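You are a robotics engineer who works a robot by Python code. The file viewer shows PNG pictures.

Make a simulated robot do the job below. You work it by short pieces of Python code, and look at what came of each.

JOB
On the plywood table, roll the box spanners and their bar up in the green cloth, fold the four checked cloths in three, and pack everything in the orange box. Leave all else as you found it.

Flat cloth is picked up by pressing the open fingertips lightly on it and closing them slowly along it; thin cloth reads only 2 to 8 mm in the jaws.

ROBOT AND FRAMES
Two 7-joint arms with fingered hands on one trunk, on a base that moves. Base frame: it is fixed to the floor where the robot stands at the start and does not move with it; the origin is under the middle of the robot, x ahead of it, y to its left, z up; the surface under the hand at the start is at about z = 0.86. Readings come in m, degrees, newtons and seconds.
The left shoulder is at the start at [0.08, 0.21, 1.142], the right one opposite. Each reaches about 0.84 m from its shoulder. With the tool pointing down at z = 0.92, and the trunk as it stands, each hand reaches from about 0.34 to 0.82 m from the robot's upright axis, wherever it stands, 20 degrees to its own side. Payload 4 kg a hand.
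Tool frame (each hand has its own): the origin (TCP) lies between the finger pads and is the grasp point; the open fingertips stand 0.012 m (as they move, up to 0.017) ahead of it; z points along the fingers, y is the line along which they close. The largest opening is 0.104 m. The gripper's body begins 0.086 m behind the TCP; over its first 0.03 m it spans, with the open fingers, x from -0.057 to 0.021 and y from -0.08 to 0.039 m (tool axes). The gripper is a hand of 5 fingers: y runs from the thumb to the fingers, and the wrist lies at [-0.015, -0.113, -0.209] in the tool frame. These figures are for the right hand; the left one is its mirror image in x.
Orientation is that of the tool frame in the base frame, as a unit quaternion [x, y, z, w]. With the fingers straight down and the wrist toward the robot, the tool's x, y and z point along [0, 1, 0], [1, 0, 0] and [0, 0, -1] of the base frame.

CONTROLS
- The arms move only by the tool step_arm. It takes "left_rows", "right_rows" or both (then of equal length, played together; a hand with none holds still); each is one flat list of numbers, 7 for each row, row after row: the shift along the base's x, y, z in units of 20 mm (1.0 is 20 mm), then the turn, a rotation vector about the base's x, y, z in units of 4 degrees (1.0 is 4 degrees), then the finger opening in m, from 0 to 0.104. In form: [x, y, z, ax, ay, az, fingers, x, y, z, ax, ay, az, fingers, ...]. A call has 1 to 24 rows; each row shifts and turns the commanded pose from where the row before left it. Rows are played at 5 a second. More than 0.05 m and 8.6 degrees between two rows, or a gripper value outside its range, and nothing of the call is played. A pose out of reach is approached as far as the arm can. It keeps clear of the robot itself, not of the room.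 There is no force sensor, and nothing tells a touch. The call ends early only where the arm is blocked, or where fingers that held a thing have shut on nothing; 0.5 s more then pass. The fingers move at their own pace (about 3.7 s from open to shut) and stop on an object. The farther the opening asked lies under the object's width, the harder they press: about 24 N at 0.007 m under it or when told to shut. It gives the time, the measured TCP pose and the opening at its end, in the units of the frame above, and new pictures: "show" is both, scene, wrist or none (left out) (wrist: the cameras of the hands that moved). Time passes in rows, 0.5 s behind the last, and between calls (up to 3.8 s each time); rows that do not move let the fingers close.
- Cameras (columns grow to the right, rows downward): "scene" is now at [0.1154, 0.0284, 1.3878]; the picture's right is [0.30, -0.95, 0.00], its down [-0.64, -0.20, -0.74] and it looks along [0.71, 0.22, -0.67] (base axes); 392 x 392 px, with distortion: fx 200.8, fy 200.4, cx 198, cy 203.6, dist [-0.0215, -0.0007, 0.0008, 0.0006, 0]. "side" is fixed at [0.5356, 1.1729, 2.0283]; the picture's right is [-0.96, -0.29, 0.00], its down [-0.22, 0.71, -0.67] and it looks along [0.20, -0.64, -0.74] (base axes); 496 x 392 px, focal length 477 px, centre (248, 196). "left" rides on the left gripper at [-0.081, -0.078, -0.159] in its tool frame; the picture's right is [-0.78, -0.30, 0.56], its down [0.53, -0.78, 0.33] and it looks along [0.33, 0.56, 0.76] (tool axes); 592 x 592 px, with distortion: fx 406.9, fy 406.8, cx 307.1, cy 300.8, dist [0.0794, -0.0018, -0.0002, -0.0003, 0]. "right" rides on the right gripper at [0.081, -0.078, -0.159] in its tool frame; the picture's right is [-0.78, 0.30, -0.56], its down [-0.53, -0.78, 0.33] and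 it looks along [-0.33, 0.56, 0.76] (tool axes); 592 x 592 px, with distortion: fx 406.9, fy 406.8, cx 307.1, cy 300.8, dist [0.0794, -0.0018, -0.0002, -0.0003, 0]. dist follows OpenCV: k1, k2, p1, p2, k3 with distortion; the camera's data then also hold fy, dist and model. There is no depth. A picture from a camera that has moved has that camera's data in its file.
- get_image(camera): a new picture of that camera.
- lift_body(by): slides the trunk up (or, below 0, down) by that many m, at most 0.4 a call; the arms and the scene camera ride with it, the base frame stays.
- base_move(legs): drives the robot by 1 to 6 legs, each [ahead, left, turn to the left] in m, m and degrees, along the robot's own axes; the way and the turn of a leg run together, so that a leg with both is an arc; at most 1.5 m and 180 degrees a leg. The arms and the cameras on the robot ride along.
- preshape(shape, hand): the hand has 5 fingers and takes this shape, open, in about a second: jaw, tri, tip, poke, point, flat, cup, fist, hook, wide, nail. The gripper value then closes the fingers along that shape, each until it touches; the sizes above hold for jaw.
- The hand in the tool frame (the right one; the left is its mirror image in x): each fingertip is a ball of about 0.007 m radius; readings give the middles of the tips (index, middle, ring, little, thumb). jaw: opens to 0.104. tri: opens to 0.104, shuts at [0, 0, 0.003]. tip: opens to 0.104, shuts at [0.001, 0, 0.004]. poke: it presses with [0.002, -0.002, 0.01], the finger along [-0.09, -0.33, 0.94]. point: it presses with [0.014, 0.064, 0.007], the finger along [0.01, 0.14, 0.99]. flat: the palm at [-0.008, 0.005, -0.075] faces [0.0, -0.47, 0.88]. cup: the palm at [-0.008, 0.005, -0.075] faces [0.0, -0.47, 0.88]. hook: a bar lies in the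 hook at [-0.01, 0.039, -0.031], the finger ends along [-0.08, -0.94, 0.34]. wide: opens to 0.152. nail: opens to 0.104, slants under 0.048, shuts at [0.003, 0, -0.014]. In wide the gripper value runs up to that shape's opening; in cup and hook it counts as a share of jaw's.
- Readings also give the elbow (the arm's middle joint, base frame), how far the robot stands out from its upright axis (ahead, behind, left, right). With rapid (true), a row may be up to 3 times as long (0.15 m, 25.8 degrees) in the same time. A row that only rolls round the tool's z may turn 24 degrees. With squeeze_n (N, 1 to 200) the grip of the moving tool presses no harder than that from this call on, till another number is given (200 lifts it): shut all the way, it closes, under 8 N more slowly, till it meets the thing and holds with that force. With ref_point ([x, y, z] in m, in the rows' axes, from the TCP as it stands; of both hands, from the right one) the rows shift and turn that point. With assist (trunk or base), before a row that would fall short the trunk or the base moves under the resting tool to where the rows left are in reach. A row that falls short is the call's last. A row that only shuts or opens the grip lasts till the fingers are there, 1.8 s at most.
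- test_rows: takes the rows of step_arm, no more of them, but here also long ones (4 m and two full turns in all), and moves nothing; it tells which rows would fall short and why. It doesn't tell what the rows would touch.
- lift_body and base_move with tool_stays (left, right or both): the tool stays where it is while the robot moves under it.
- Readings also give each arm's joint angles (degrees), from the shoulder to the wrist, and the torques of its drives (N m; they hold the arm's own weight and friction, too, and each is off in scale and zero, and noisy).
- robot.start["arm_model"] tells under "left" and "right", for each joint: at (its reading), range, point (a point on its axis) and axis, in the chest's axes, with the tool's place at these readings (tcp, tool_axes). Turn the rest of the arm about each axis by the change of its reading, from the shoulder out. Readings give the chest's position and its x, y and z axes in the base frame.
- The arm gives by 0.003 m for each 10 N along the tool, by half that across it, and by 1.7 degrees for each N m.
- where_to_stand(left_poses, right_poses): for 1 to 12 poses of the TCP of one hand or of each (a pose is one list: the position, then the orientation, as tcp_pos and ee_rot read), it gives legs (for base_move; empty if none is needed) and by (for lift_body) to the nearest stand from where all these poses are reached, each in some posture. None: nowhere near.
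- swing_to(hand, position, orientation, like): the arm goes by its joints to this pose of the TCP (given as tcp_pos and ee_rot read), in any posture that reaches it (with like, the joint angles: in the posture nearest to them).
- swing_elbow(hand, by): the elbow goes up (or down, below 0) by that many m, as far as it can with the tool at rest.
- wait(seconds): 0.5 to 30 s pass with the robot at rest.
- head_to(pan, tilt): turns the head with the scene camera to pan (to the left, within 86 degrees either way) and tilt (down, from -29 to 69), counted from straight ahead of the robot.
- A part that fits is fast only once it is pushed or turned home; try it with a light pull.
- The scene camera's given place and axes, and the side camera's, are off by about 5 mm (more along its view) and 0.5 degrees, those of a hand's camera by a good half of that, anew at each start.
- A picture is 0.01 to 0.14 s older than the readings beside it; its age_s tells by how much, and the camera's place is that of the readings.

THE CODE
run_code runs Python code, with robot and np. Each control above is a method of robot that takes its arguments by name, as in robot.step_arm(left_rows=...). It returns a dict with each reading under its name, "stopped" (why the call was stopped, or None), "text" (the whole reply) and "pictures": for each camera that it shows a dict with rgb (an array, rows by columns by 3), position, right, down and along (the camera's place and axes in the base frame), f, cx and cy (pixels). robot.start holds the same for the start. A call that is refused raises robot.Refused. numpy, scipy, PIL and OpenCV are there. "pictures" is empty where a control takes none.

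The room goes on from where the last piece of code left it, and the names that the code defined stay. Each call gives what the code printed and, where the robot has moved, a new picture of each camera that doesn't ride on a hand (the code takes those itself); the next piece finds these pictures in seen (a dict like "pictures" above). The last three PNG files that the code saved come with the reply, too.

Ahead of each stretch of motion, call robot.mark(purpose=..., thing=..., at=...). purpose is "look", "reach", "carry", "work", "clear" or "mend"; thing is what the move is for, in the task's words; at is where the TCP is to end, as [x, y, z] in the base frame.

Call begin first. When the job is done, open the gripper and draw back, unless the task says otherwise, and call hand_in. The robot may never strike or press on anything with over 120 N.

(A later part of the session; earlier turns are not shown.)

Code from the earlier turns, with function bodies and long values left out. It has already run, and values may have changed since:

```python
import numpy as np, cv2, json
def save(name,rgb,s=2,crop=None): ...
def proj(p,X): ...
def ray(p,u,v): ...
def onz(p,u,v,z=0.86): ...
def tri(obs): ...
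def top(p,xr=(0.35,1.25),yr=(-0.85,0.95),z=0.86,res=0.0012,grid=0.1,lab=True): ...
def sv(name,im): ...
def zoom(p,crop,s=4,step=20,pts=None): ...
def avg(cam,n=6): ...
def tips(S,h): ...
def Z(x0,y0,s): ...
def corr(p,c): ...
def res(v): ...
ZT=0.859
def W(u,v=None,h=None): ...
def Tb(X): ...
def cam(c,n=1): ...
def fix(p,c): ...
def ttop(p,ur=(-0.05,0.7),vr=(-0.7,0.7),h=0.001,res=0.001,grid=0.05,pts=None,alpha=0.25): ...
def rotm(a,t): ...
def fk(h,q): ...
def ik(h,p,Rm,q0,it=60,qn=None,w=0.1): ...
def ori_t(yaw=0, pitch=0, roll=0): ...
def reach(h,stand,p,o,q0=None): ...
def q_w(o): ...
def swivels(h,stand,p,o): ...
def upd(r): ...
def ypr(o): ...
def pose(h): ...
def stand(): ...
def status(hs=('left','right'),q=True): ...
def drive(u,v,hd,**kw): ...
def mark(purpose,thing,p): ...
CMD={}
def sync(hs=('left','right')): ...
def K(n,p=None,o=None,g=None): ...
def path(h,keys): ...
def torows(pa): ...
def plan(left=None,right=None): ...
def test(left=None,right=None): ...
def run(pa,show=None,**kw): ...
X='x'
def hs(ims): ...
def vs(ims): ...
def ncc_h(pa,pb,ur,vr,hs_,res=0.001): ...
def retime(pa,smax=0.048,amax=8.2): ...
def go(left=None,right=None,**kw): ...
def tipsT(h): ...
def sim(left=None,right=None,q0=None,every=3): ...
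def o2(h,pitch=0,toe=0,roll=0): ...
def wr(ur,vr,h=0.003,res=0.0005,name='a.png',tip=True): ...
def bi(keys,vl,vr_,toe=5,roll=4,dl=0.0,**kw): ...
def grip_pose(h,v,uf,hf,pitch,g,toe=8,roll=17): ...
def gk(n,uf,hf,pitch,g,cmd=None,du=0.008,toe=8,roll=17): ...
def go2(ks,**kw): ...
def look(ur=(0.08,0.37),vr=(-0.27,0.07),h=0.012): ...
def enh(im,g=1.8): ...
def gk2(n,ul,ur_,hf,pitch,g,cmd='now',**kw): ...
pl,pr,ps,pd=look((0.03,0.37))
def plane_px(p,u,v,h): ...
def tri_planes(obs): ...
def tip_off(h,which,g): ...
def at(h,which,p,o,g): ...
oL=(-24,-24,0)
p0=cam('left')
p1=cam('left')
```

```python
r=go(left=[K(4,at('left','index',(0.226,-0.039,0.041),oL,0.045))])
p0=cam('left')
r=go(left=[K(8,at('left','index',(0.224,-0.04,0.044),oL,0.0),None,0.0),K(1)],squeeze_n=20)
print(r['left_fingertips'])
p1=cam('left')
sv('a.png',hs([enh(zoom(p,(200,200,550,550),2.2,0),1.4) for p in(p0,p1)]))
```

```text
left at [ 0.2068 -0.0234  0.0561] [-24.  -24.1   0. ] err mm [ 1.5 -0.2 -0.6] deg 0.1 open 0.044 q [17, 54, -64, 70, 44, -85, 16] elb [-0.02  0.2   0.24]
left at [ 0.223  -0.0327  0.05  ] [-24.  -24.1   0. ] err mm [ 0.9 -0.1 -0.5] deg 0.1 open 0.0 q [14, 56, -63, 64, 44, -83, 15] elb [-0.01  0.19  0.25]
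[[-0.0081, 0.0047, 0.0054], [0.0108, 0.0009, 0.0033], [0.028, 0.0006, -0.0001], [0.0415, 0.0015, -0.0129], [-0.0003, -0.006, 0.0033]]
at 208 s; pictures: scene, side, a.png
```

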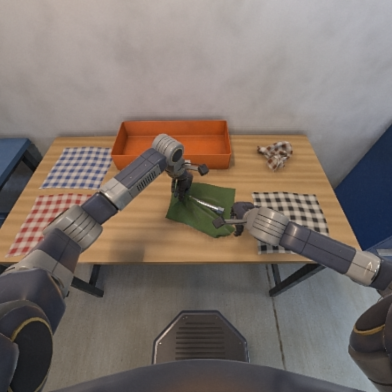

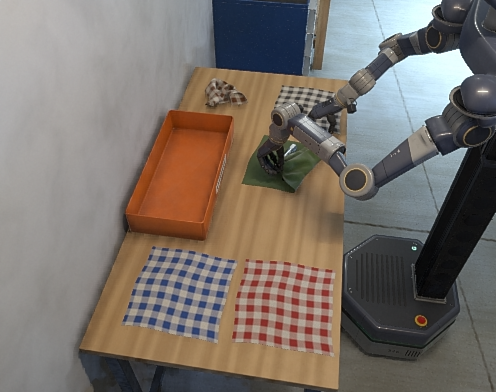

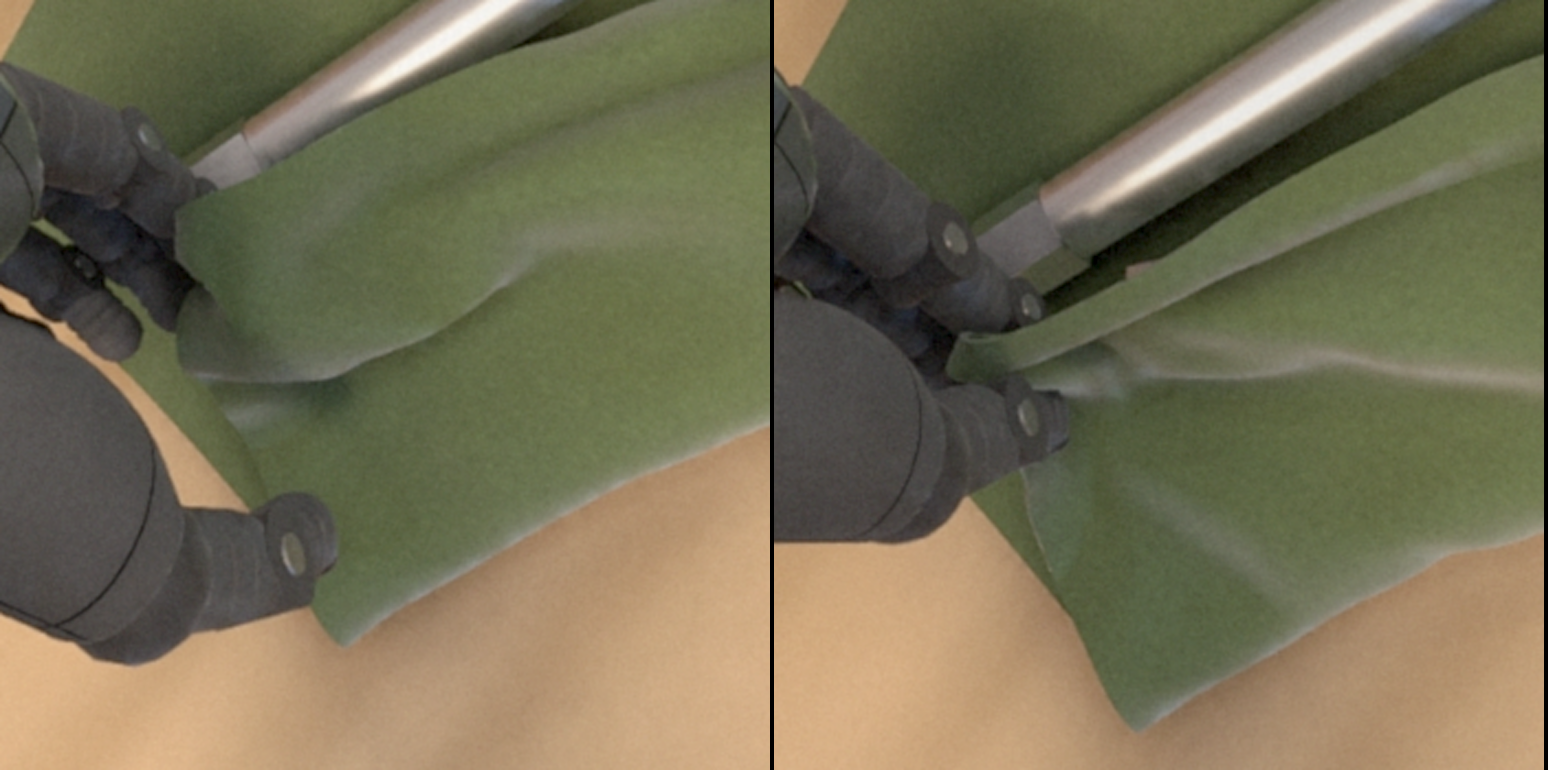

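```python
mark('mend','green cloth',[0.07,0.035,0.09])
r=go(left=[K(4,(0.19,-0.01,0.09),X),K(6,(0.075,0.035,0.085),(-12,5,-3))],squeeze_n=20)
pl,pr,ps,pd=look((0.0,0.37))
sv('c.png',hs([ttop(pl,(0.0,0.37),(-0.27,0.07),0.012,0.0005,0.05,alpha=0.12),ttop(pr,(0.0,0.37),(-0.27,0.07),0.012,0.0005,0.05,alpha=0.12)]))
```

```text
left at [0.077  0.0346 0.0853] [-12.2   5.2  -3.2] err mm [ 2.  -0.4  0.3] deg 0.3 open 0.0 q [93, 25, -115, 125, 12, -71, 22] elb [-0.27  0.25  0.16]
at 211 s; pictures: scene, side, a.png, b.png, c.png
```

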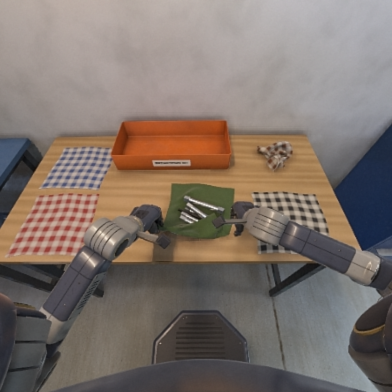

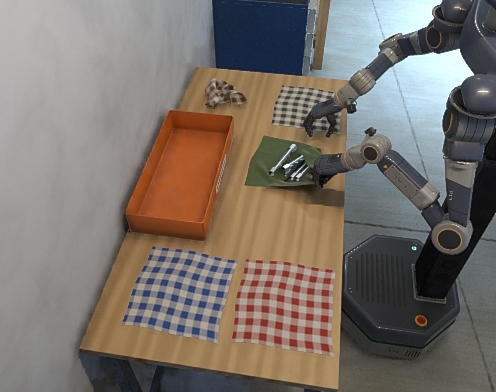

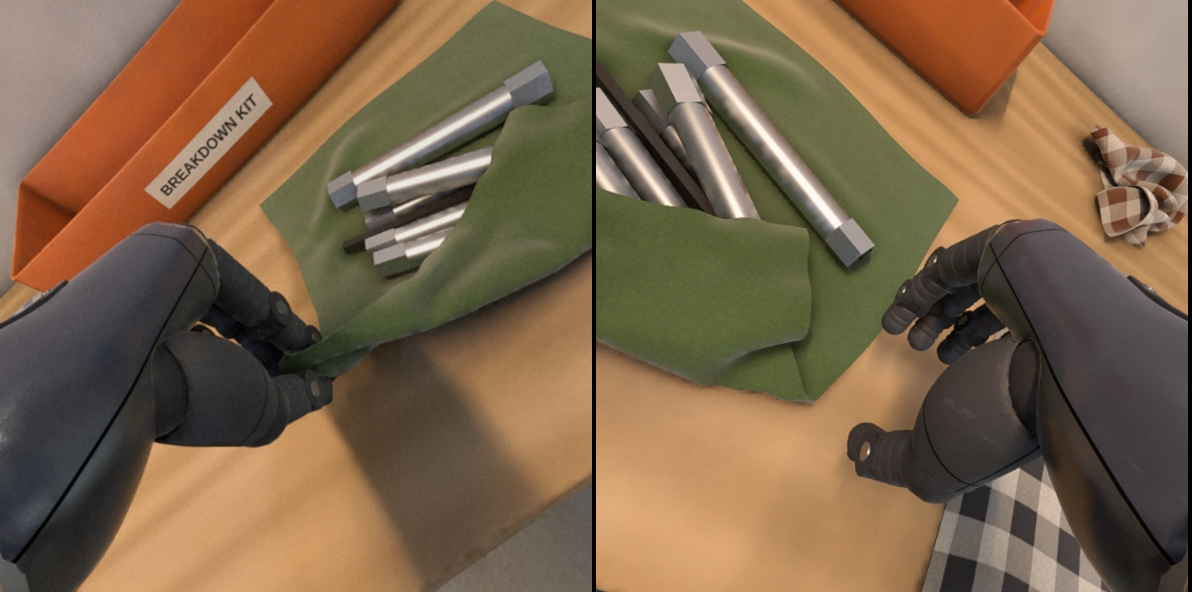

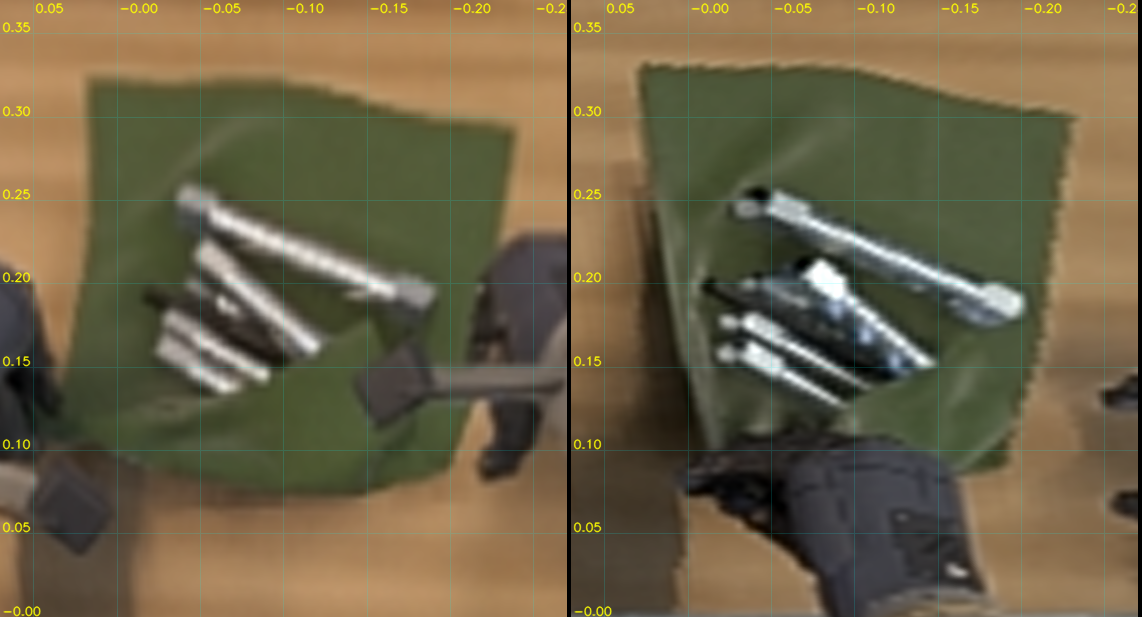

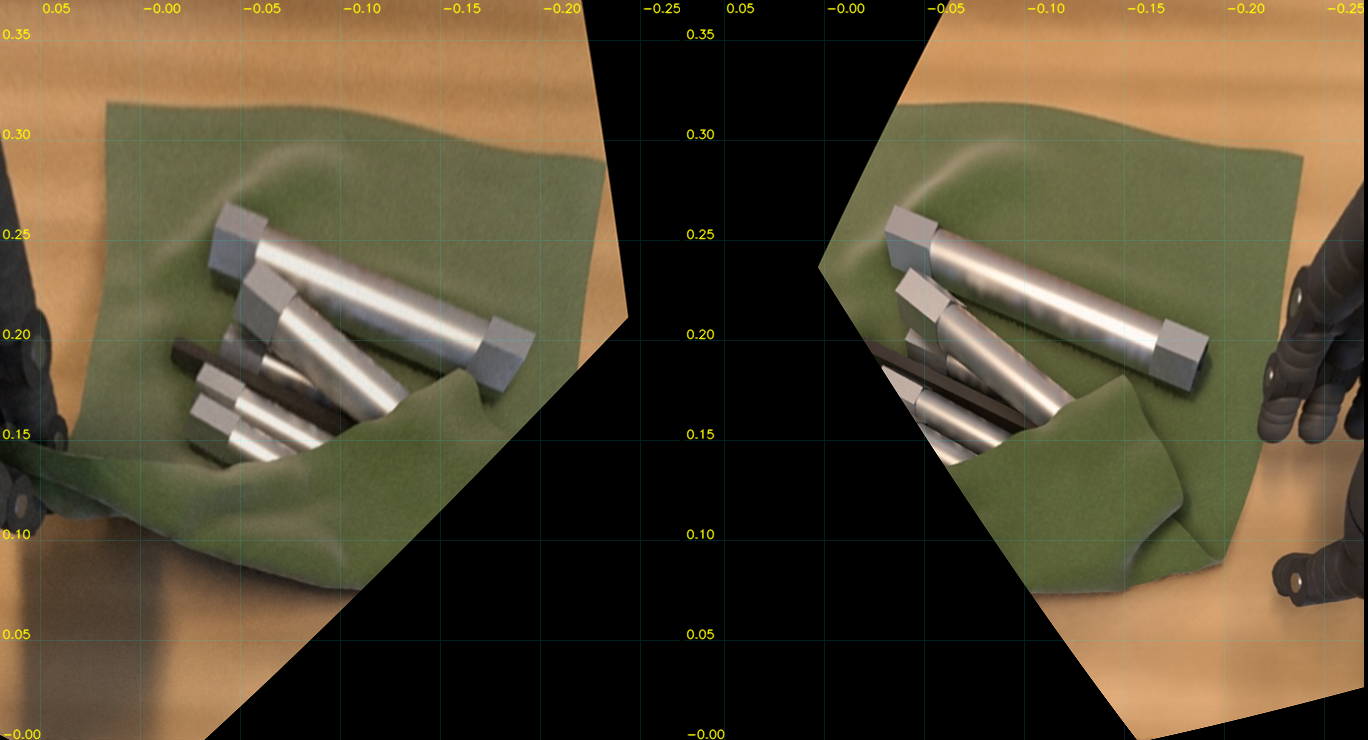

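```python
Xc,e=tri([(pl,508,110),(pr,210,228)]); print('corner',Tb(Xc).round(4),e)
sv('a.png',hs([enh(zoom(pl,(420,40,592,260),4,20),1.2),enh(zoom(pr,(80,190,300,410),4,20),1.2)]))
oR=(62,32,0)
tp=at('right','T',(0.15,-0.185,0.0125),oR,0.04); print(tp, tp+ori_t(*oR).apply(tip_off('right','F',0.04)))
test(right=[K(8,tp+[0,0,0.04],oR,0.04),K(3,tp)])
```

```text
corner [ 0.1715 -0.1492  0.0286] [0.0006379235413643622, 0.0006379235413642291]
[ 0.16000328 -0.16618656  0.02935196] [ 0.17169829 -0.14419146  0.0404372 ]
right rows 11 max step 0.017 11.5
every row is in reach
right fingertips at the last pose, as now bent (base frame): [[0.728, -0.051, 0.9], [0.744, -0.056, 0.9], [0.759, -0.064, 0.904], [0.771, -0.073, 0.915], [0.716, -0.1, 0.87]]
at 211 s; pictures: scene, side, a.png
```

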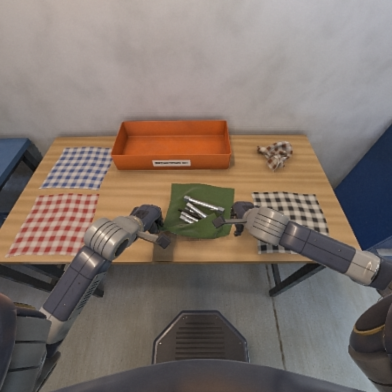

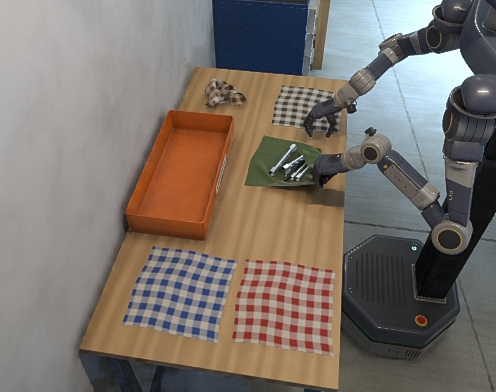

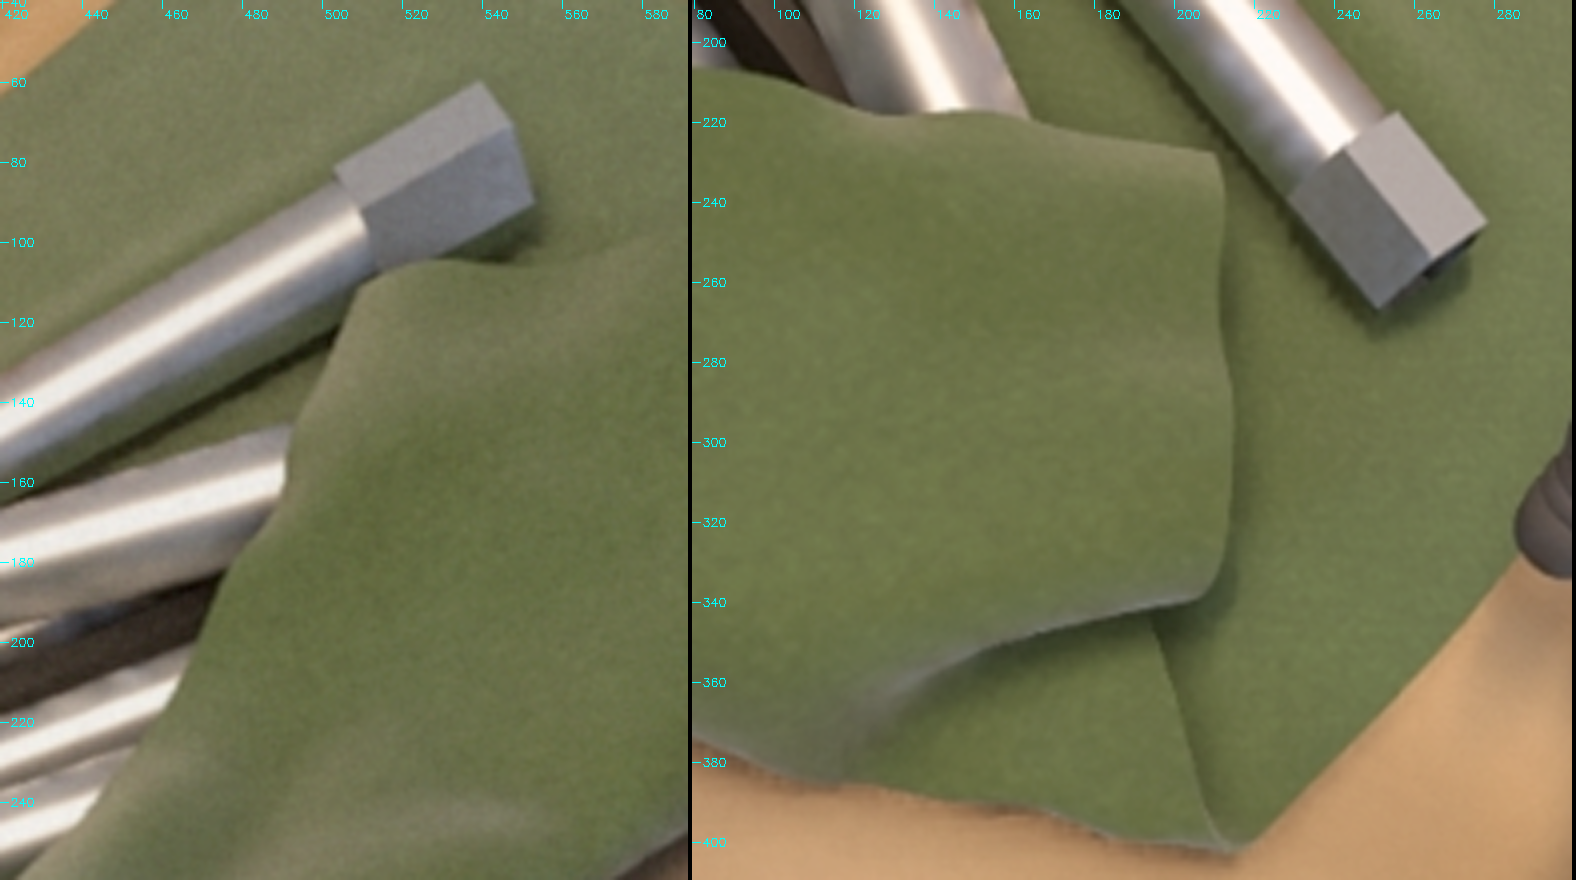

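```python
status()
print(CMD)
pl,pr,ps,pd=look((-0.05,0.42),(-0.32,0.15),0.01)
```

```text
left [0.077  0.0346 0.0853] [-12.2   5.2  -3.2] open 0.0 elb [-0.27  0.25  0.16] ('q', [92.9, 25.2, -115.3, 124.8, 11.7, -71.0, 22.4], 'tq', [0.51, 2.71, 1.78, 6.31, -0.22, 0.74, -0.03])
right [ 0.1014 -0.2147  0.0597] [ 0.2 -0.2  3.9] open 0.0432 elb [-0.14 -0.52  0.24] ('q', [58.6, 50.3, -108.6, 116.0, 15.0, -74.1, 67.8], 'tq', [-0.48, 6.11, 4.46, 4.26, -1.11, 0.32, -0.11])
t 210.6 stand [-0.322 -0.098  0.1    0.14 ] stopped None
{'left': array([  0.075,   0.035,   0.085, -12.   ,   5.   ,  -3.   ,   0.   ]), 'right': array([ 0.1  , -0.215,  0.06 ,  0.   ,  0.   ,  4.   ,  0.045])}
at 211 s; pictures: a.png, b.png
```

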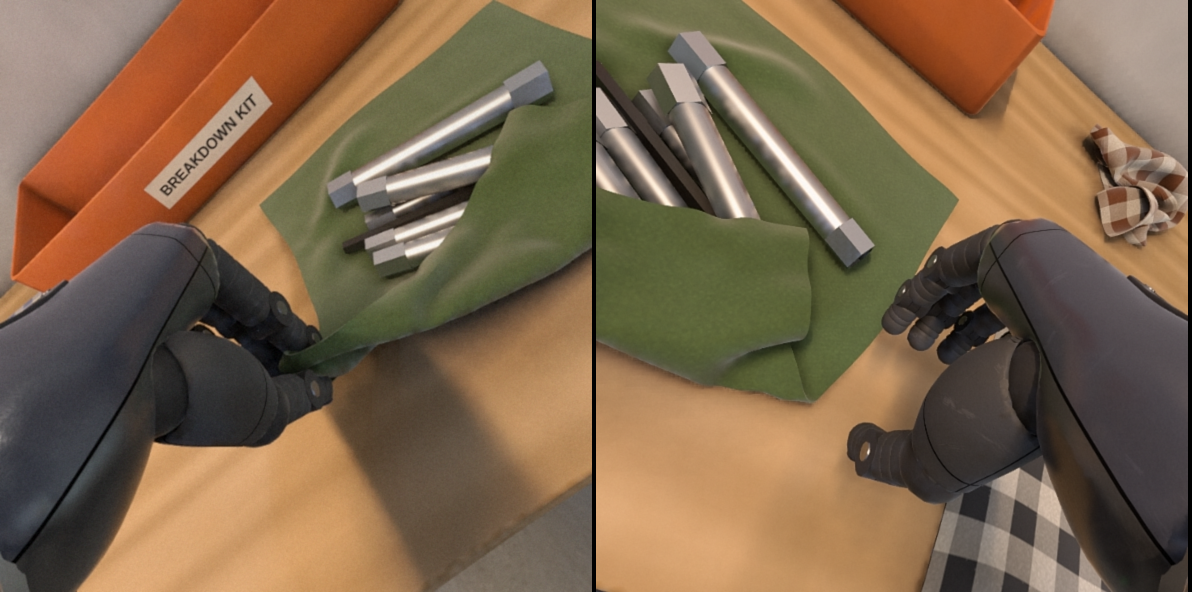

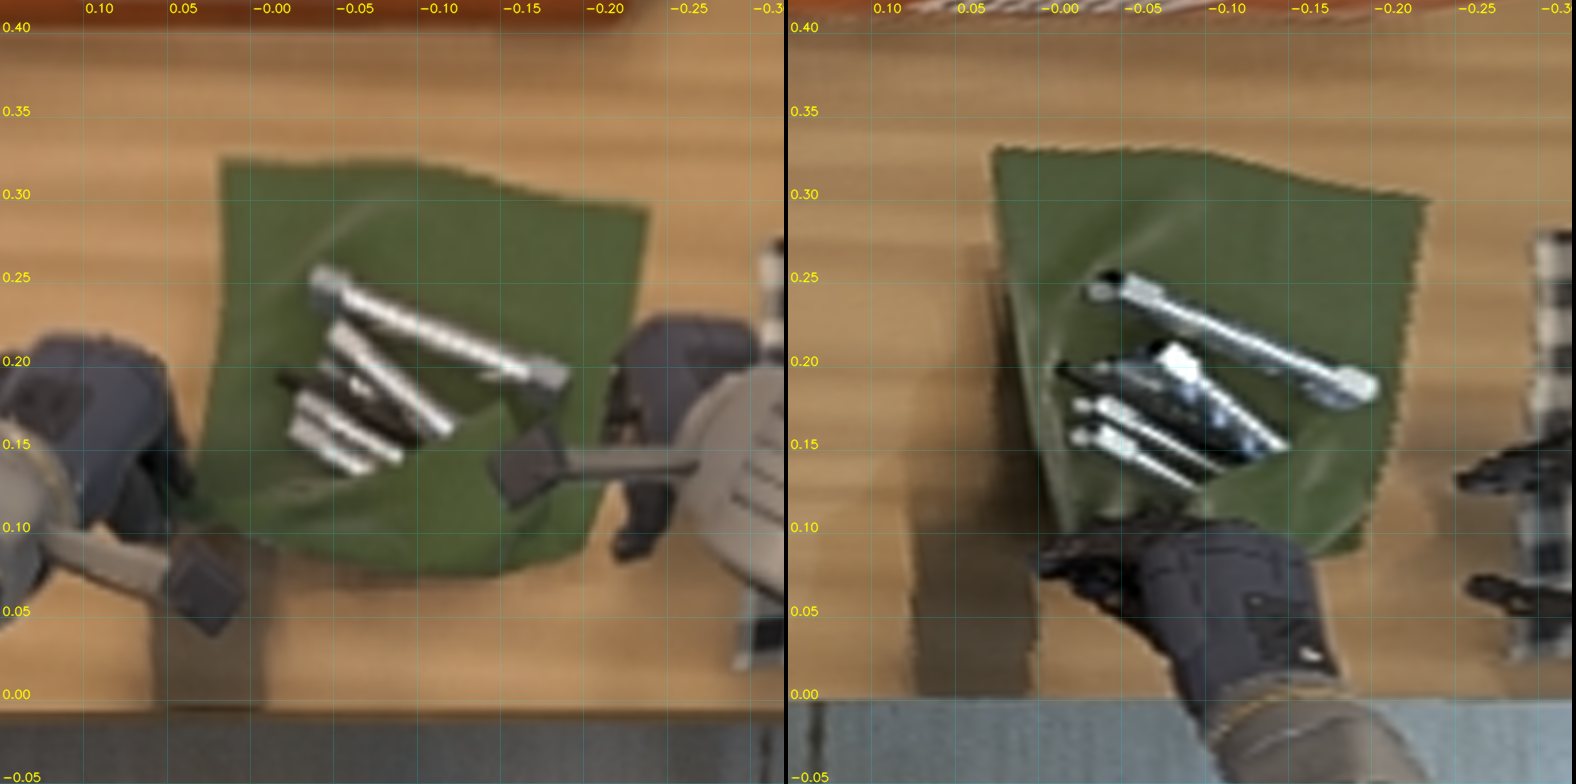

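```python
sv('a.png',zoom(pr,(0,0,400,440),3,40))
sv('b.png',zoom(pl,(300,40,592,360),3,40))
sv('c.png',hs([ttop(pr,(0.03,0.28),(-0.25,0.0),0.025,0.0004,0.025,alpha=0.2),ttop(pl,(0.03,0.28),(-0.25,0.0),0.025,0.0004,0.025,alpha=0.2)]))
```

```text
at 211 s; pictures: a.png, b.png, c.png
```

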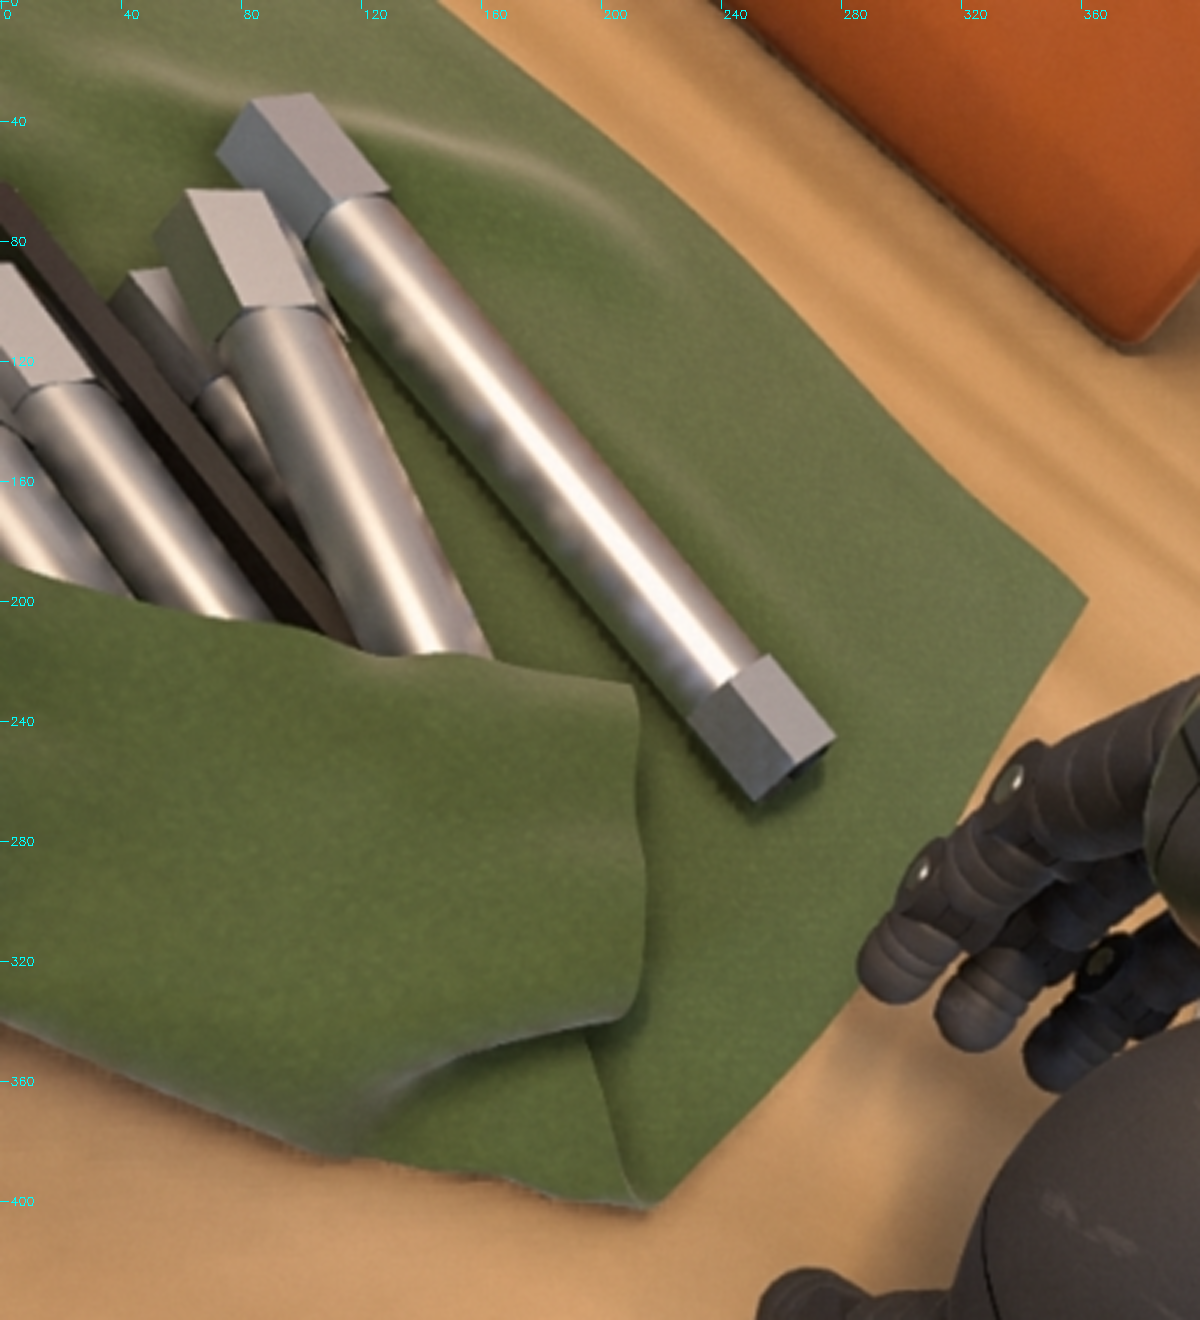

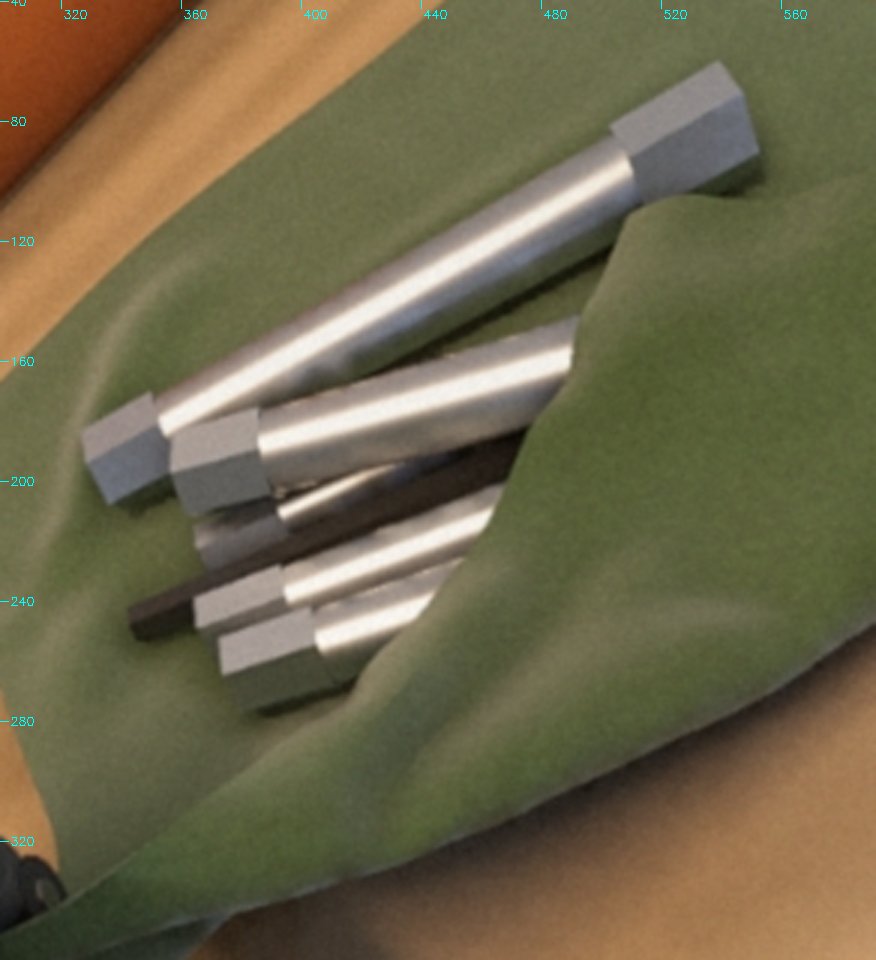

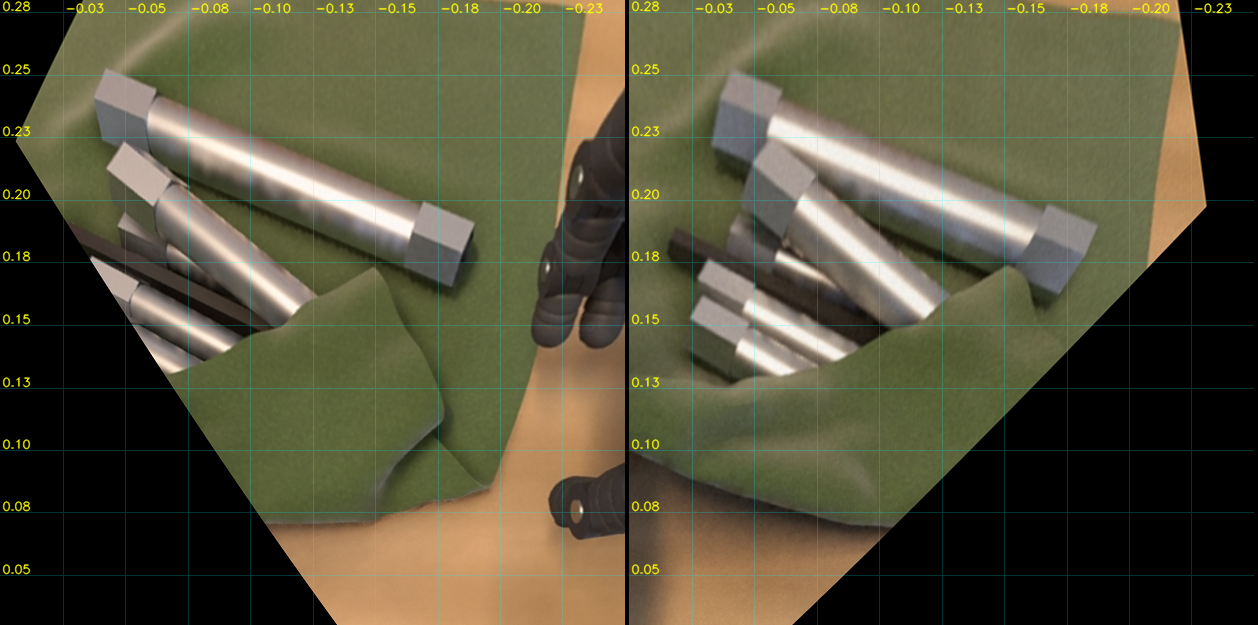

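```python
for oR in [(62,32,0),(62,45,0),(70,48,0),(55,48,0)]:
    p1=at('right','T',(0.140,-0.187,0.0125),oR,0.036); p2=at('right','T',(0.153,-0.151,0.0125),oR,0.036)
    ks=[K(6,p1+[-0.005,-0.012,0.02],oR,0.036),K(2,p1),K(3,p2)]
    print(oR,p1.round(3),p2.round(3)); test(right=ks); sim(right=ks,every=20)
```

```text
(62, 32, 0) [ 0.149 -0.17   0.028] [ 0.162 -0.134  0.028]
right rows 11 max step 0.015 15.1
every row is in reach
right fingertips at the last pose, as now bent (base frame): [[0.725, -0.018, 0.899], [0.741, -0.023, 0.899], [0.757, -0.031, 0.903], [0.769, -0.041, 0.914], [0.713, -0.068, 0.869]]
right 0 [ 0.1  -0.22  0.06] [  58   50 -108  116   15  -74   68] e 0.000 elb [-0.13 -0.52  0.23] wr [-0.01 -0.24  0.27]
right 14 [ 0.16 -0.13  0.03] [  50   63 -122   82   11   16   46] e 0.000 elb [-0.08 -0.53  0.3 ] wr [ 0.08 -0.32  0.15]
(62, 45, 0) [ 0.147 -0.173  0.032] [ 0.16  -0.137  0.032]
right rows 11 max step 0.015 16.5
every row is in reach
right fingertips at the last pose, as now bent (base frame): [[0.723, -0.025, 0.909], [0.739, -0.031, 0.909], [0.754, -0.039, 0.912], [0.765, -0.051, 0.922], [0.713, -0.067, 0.868]]
right 0 [ 0.1  -0.22  0.06] [  58   50 -108  116   15  -74   68] e 0.000 elb [-0.13 -0.52  0.23] wr [-0.01 -0.24  0.27]
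right 15 [ 0.16 -0.14  0.03] [  61   47 -114   76  -10   32   50] e 0.000 elb [-0.15 -0.51  0.22] wr [ 0.07 -0.35  0.1 ]
(70, 48, 0) [ 0.145 -0.173  0.033] [ 0.158 -0.137  0.033]
right rows 11 max step 0.015 18.3
every row is in reach
right fingertips at the last pose, as now bent (base frame): [[0.717, -0.027, 0.91], [0.733, -0.029, 0.911], [0.749, -0.036, 0.914], [0.762, -0.047, 0.923], [0.714, -0.067, 0.867]]
right 0 [ 0.1  -0.22  0.06] [  58   50 -108  116   15  -74   68] e 0.000 elb [-0.13 -0.52  0.23] wr [-0.01 -0.24  0.27]
right 16 [ 0.16 -0.14  0.03] [  54   50 -113   67   -6   45   49] e 0.000 elb [-0.12 -0.51  0.24] wr [ 0.09 -0.36  0.09]
(55, 48, 0) [ 0.148 -0.175  0.033] [ 0.161 -0.139  0.033]
right rows 11 max step 0.015 15.7
every row is in reach
right fingertips at the last pose, as now bent (base frame): [[0.726, -0.028, 0.91], [0.742, -0.035, 0.911], [0.755, -0.046, 0.914], [0.765, -0.059, 0.923], [0.713, -0.067, 0.867]]
right 0 [ 0.1  -0.22  0.06] [  58   50 -108  116   15  -74   68] e 0.000 elb [-0.13 -0.52  0.23] wr [-0.01 -0.24  0.27]
right 14 [ 0.16 -0.14  0.03] [  71   36 -111   78  -24   30   54] e 0.000 elb [-0.2  -0.49  0.18] wr [ 0.04 -0.34  0.09]
at 211 s; pictures: scene, side
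```

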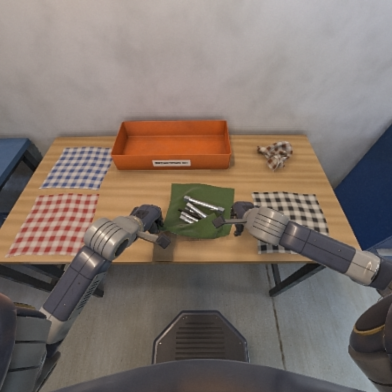

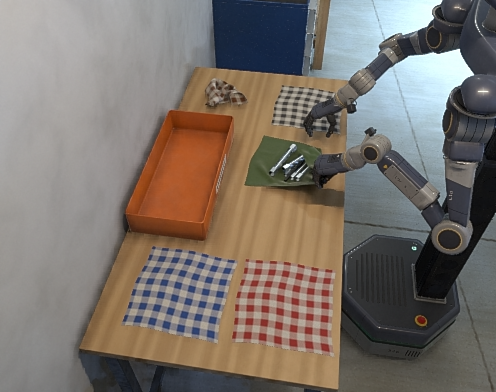

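```python
oR=(62,43,0)
p1=at('right','T',(0.141,-0.186,0.0125),oR,0.036); p2=at('right','T',(0.153,-0.151,0.0125),oR,0.036)
mark('mend','green cloth',p2)
r=go(right=[K(9,p1+[-0.004,-0.010,0.016],oR,0.036),K(3,p1)])
pl,pr,ps,pd=look((0.03,0.33),(-0.30,0.05),0.02)
print(tipsT('right').round(4))
```

```text
right at [ 0.1497 -0.1718  0.0313] [61.8 42.8  0.2] err mm [ 1.  -0.1 -0.4] deg 0.3 open 0.0357 q [66, 52, -119, 78, -8, 33, 50] elb [-0.16 -0.54  0.25]
[[ 0.1547 -0.1502  0.0442]
 [ 0.1693 -0.1591  0.0448]
 [ 0.1838 -0.168   0.0493]
 [ 0.1938 -0.1806  0.0589]
 [ 0.1418 -0.1871  0.0124]]
at 214 s; pictures: scene, side, a.png, b.png
```

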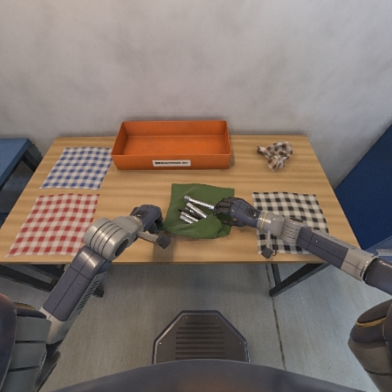

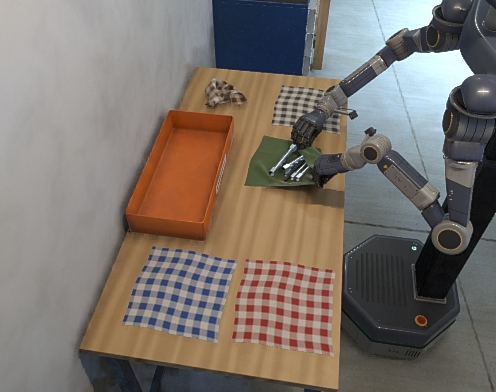

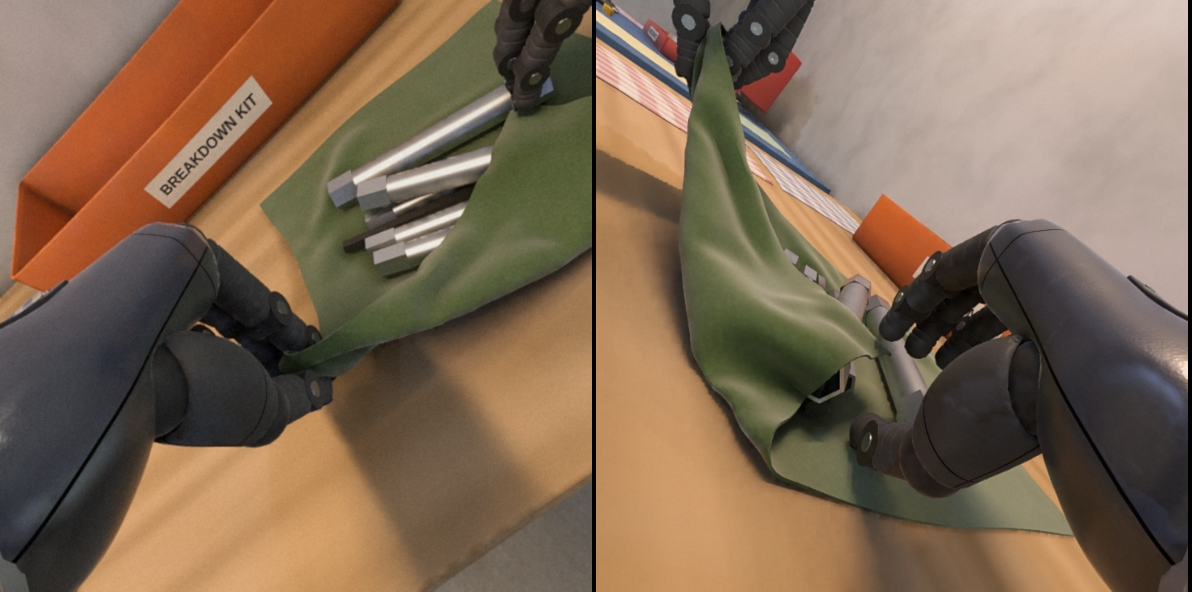

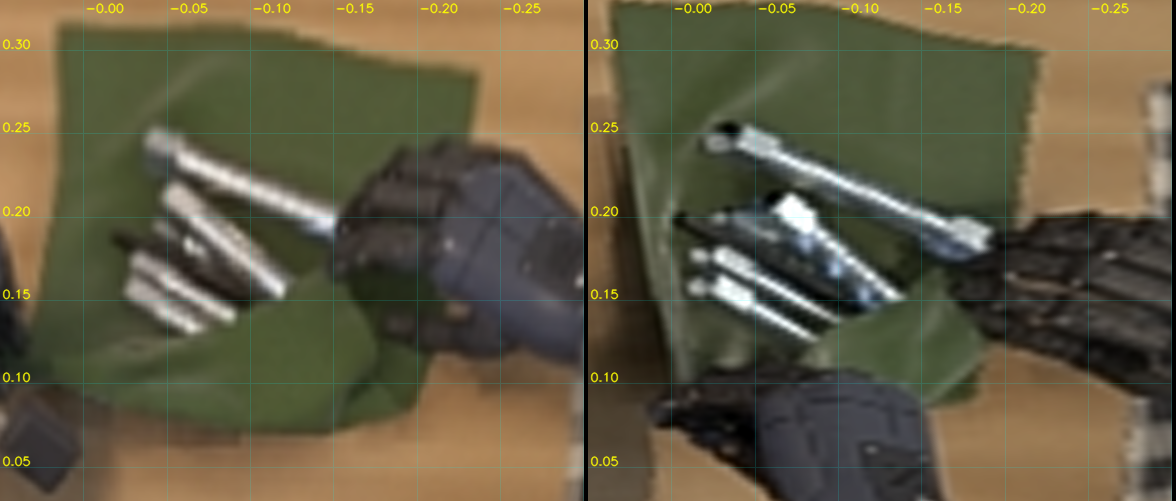

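```python
pts=[proj(pr,W(np.array(x))) for x in [(0.1715,-0.149,0.029),(0.153,-0.151,0.0125),(0.153,-0.151,0.03),(0.14,-0.167,0.029),(0.12,-0.176,0.029)]]
print(np.round(pts))
p_=dict(pr); p_['rgb']=enh(pr['rgb'],1.5)
sv('a.png',zoom(p_,(150,260,370,500),5,20,pts=pts))
```

```text
[[295. 358.]
 [254. 377.]
 [275. 352.]
 [270. 370.]
 [247. 376.]]
at 214 s; pictures: a.png
```

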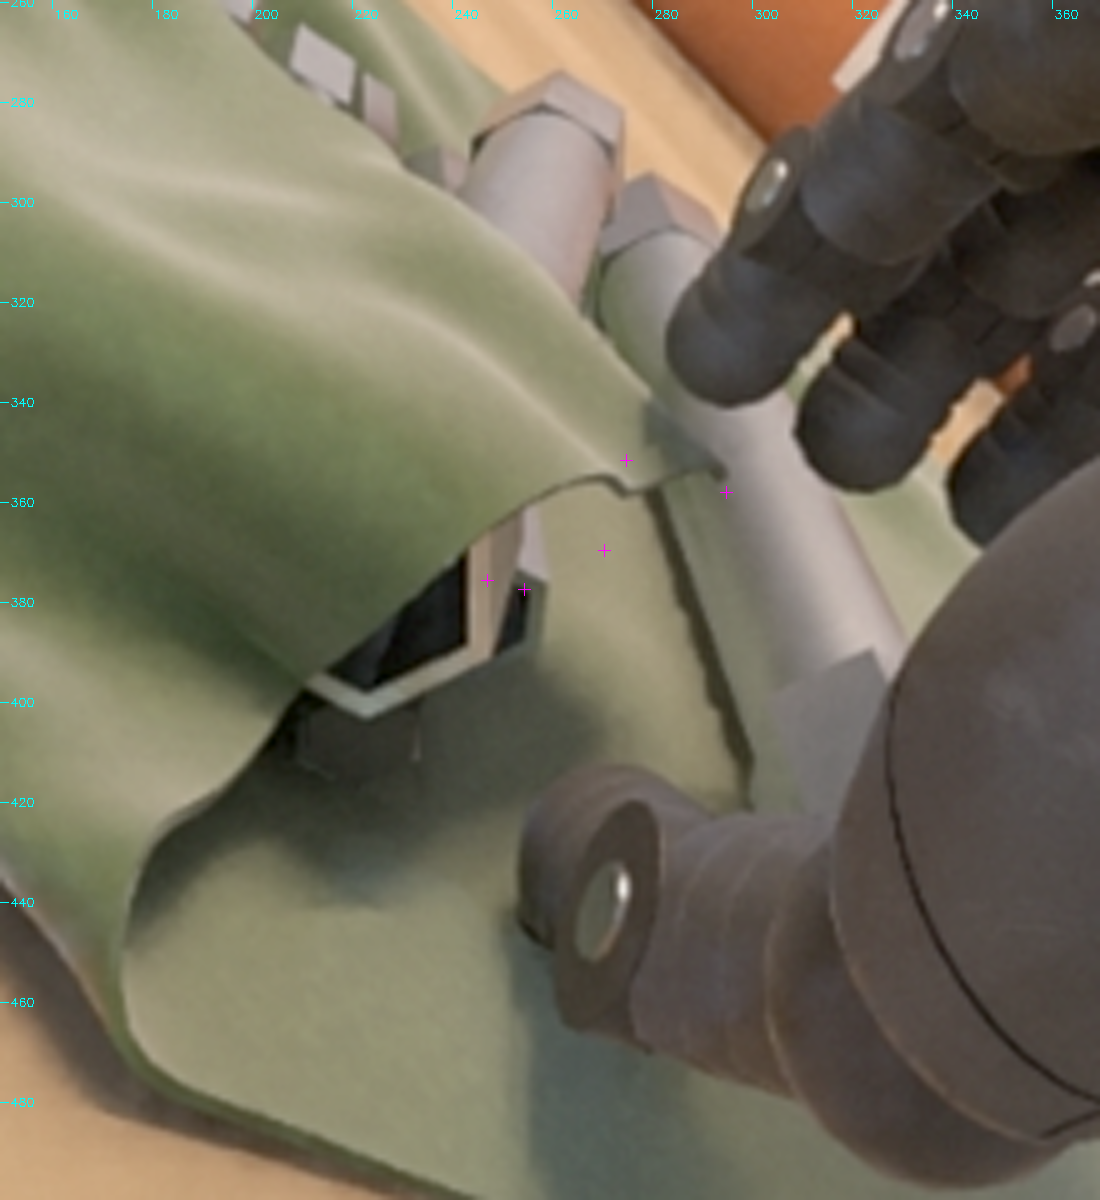

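```python
for px,h in [((256,389),0.003),((249,392),0.003),((259,376),0.012),((300,420),0.003),((299,412),0.003),((280,360),0.003),((223,403),0.01),((223,403),0.015)]:
    print(px,h,Tb(onz(pr,*px,ZT+h)).round(4))
X,e=tri([(pr,294,354),(pl,512,109)]); print(Tb(X).round(4),e)
for x in [(0.158,-0.152,0.0125),(0.160,-0.150,0.0125),(0.155,-0.155,0.0125),(0.155,-0.15,0.02)]: print(x,proj(pr,W(np.array(x))).round())
```

```text
(256, 389) 0.003 [ 0.1646 -0.147   0.003 ]
(249, 392) 0.003 [ 0.1571 -0.1508  0.003 ]
(259, 376) 0.012 [ 0.1587 -0.148   0.012 ]
(300, 420) 0.003 [ 0.1872 -0.1665  0.003 ]
(299, 412) 0.003 [ 0.1916 -0.16    0.003 ]
(280, 360) 0.003 [ 0.2114 -0.1087  0.003 ]
(223, 403) 0.01 [ 0.124  -0.1713  0.01  ]
(223, 403) 0.015 [ 0.1171 -0.1775  0.015 ]
[ 0.1684 -0.149   0.0309] [0.0003832633193040381, 0.00038326331930398425]
(0.158, -0.152, 0.0125) [262. 380.]
(0.16, -0.15, 0.0125) [263. 378.]
(0.155, -0.155, 0.0125) [261. 383.]
(0.155, -0.15, 0.02) [265. 366.]
at 214 s; pictures: none, as the robot has not moved
```

```python
q1=at('right','T',(0.148,-0.167,0.0145),oR,0.036); q2=at('right','T',(0.151,-0.150,0.0255),oR,0.030)
q3=at('right','T',(0.1515,-0.146,0.031),oR,0.0)
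r=go(right=[K(2,q1),K(2,q2,None,(0.030,))],squeeze_n=20)
pr=cam('right'); p_=dict(pr); p_['rgb']=enh(pr['rgb'],1.5); sv('a.png',zoom(p_,(150,260,370,500),4,20))
print(tipsT('right').round(4))
```

```text
right at [ 0.1584 -0.1372  0.0425] [61.8 42.8  0.2] err mm [ 0.8  0.4 -0.2] deg 0.3 open 0.026 q [61, 51, -116, 80, -7, 28, 51] elb [-0.14 -0.52  0.24]
[[ 0.1607 -0.1204  0.0524]
 [ 0.1761 -0.1271  0.0534]
 [ 0.1892 -0.1363  0.0571]
 [ 0.1991 -0.1499  0.0662]
 [ 0.1524 -0.1449  0.0318]]
at 215 s; pictures: scene, side, a.png
```

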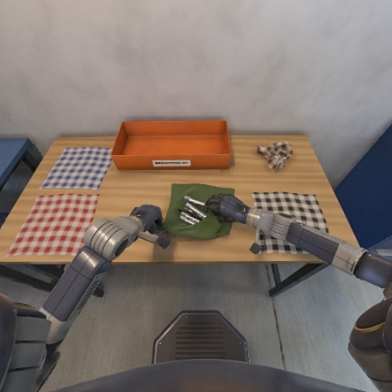

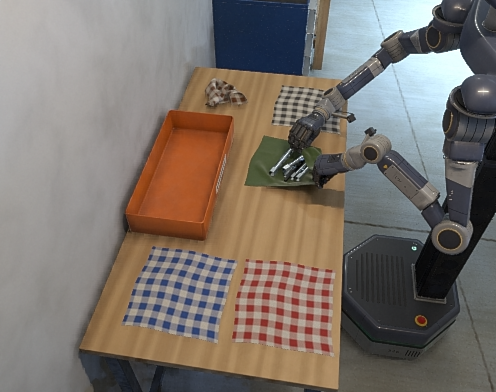

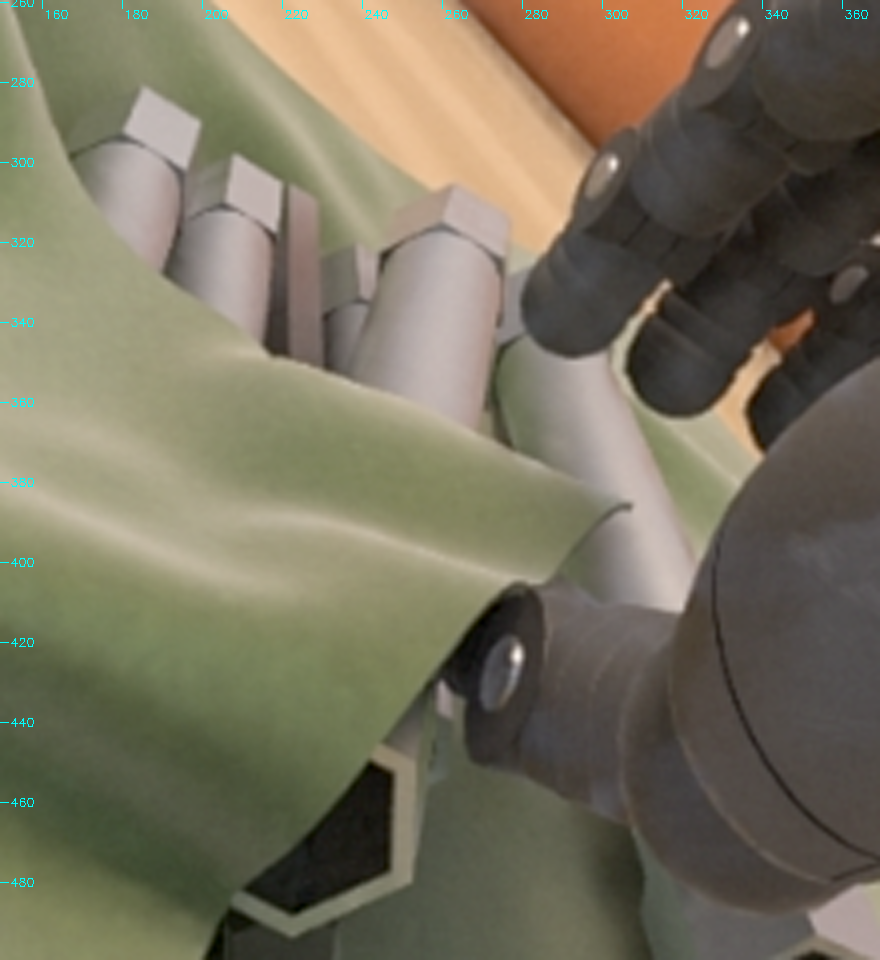

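```python
q3=at('right','T',(0.149,-0.146,0.033),oR,0.0)
r=go(right=[K(5,q3,None,(0.0,)),K(2)],squeeze_n=20)
pl,pr,ps,pd=look((-0.03,0.33),(-0.30,0.1),0.02)
p_=dict(pr); p_['rgb']=enh(pr['rgb'],1.5); sv('c.png',zoom(p_,(150,260,370,500),4,20))
print(tipsT('right').round(4))
```

```text
right at [ 0.1515 -0.1435  0.0399] [61.8 42.8  0.2] err mm [ 1.1 -0.2 -0.1] deg 0.3 open 0.0 q [63, 51, -118, 81, -8, 28, 50] elb [-0.15 -0.53  0.24]
[[ 0.1495 -0.1344  0.0401]
 [ 0.1638 -0.1469  0.0369]
 [ 0.1763 -0.1568  0.0382]
 [ 0.1871 -0.1691  0.0496]
 [ 0.152  -0.1449  0.0332]]
at 218 s; pictures: scene, side, a.png, b.png, c.png
```

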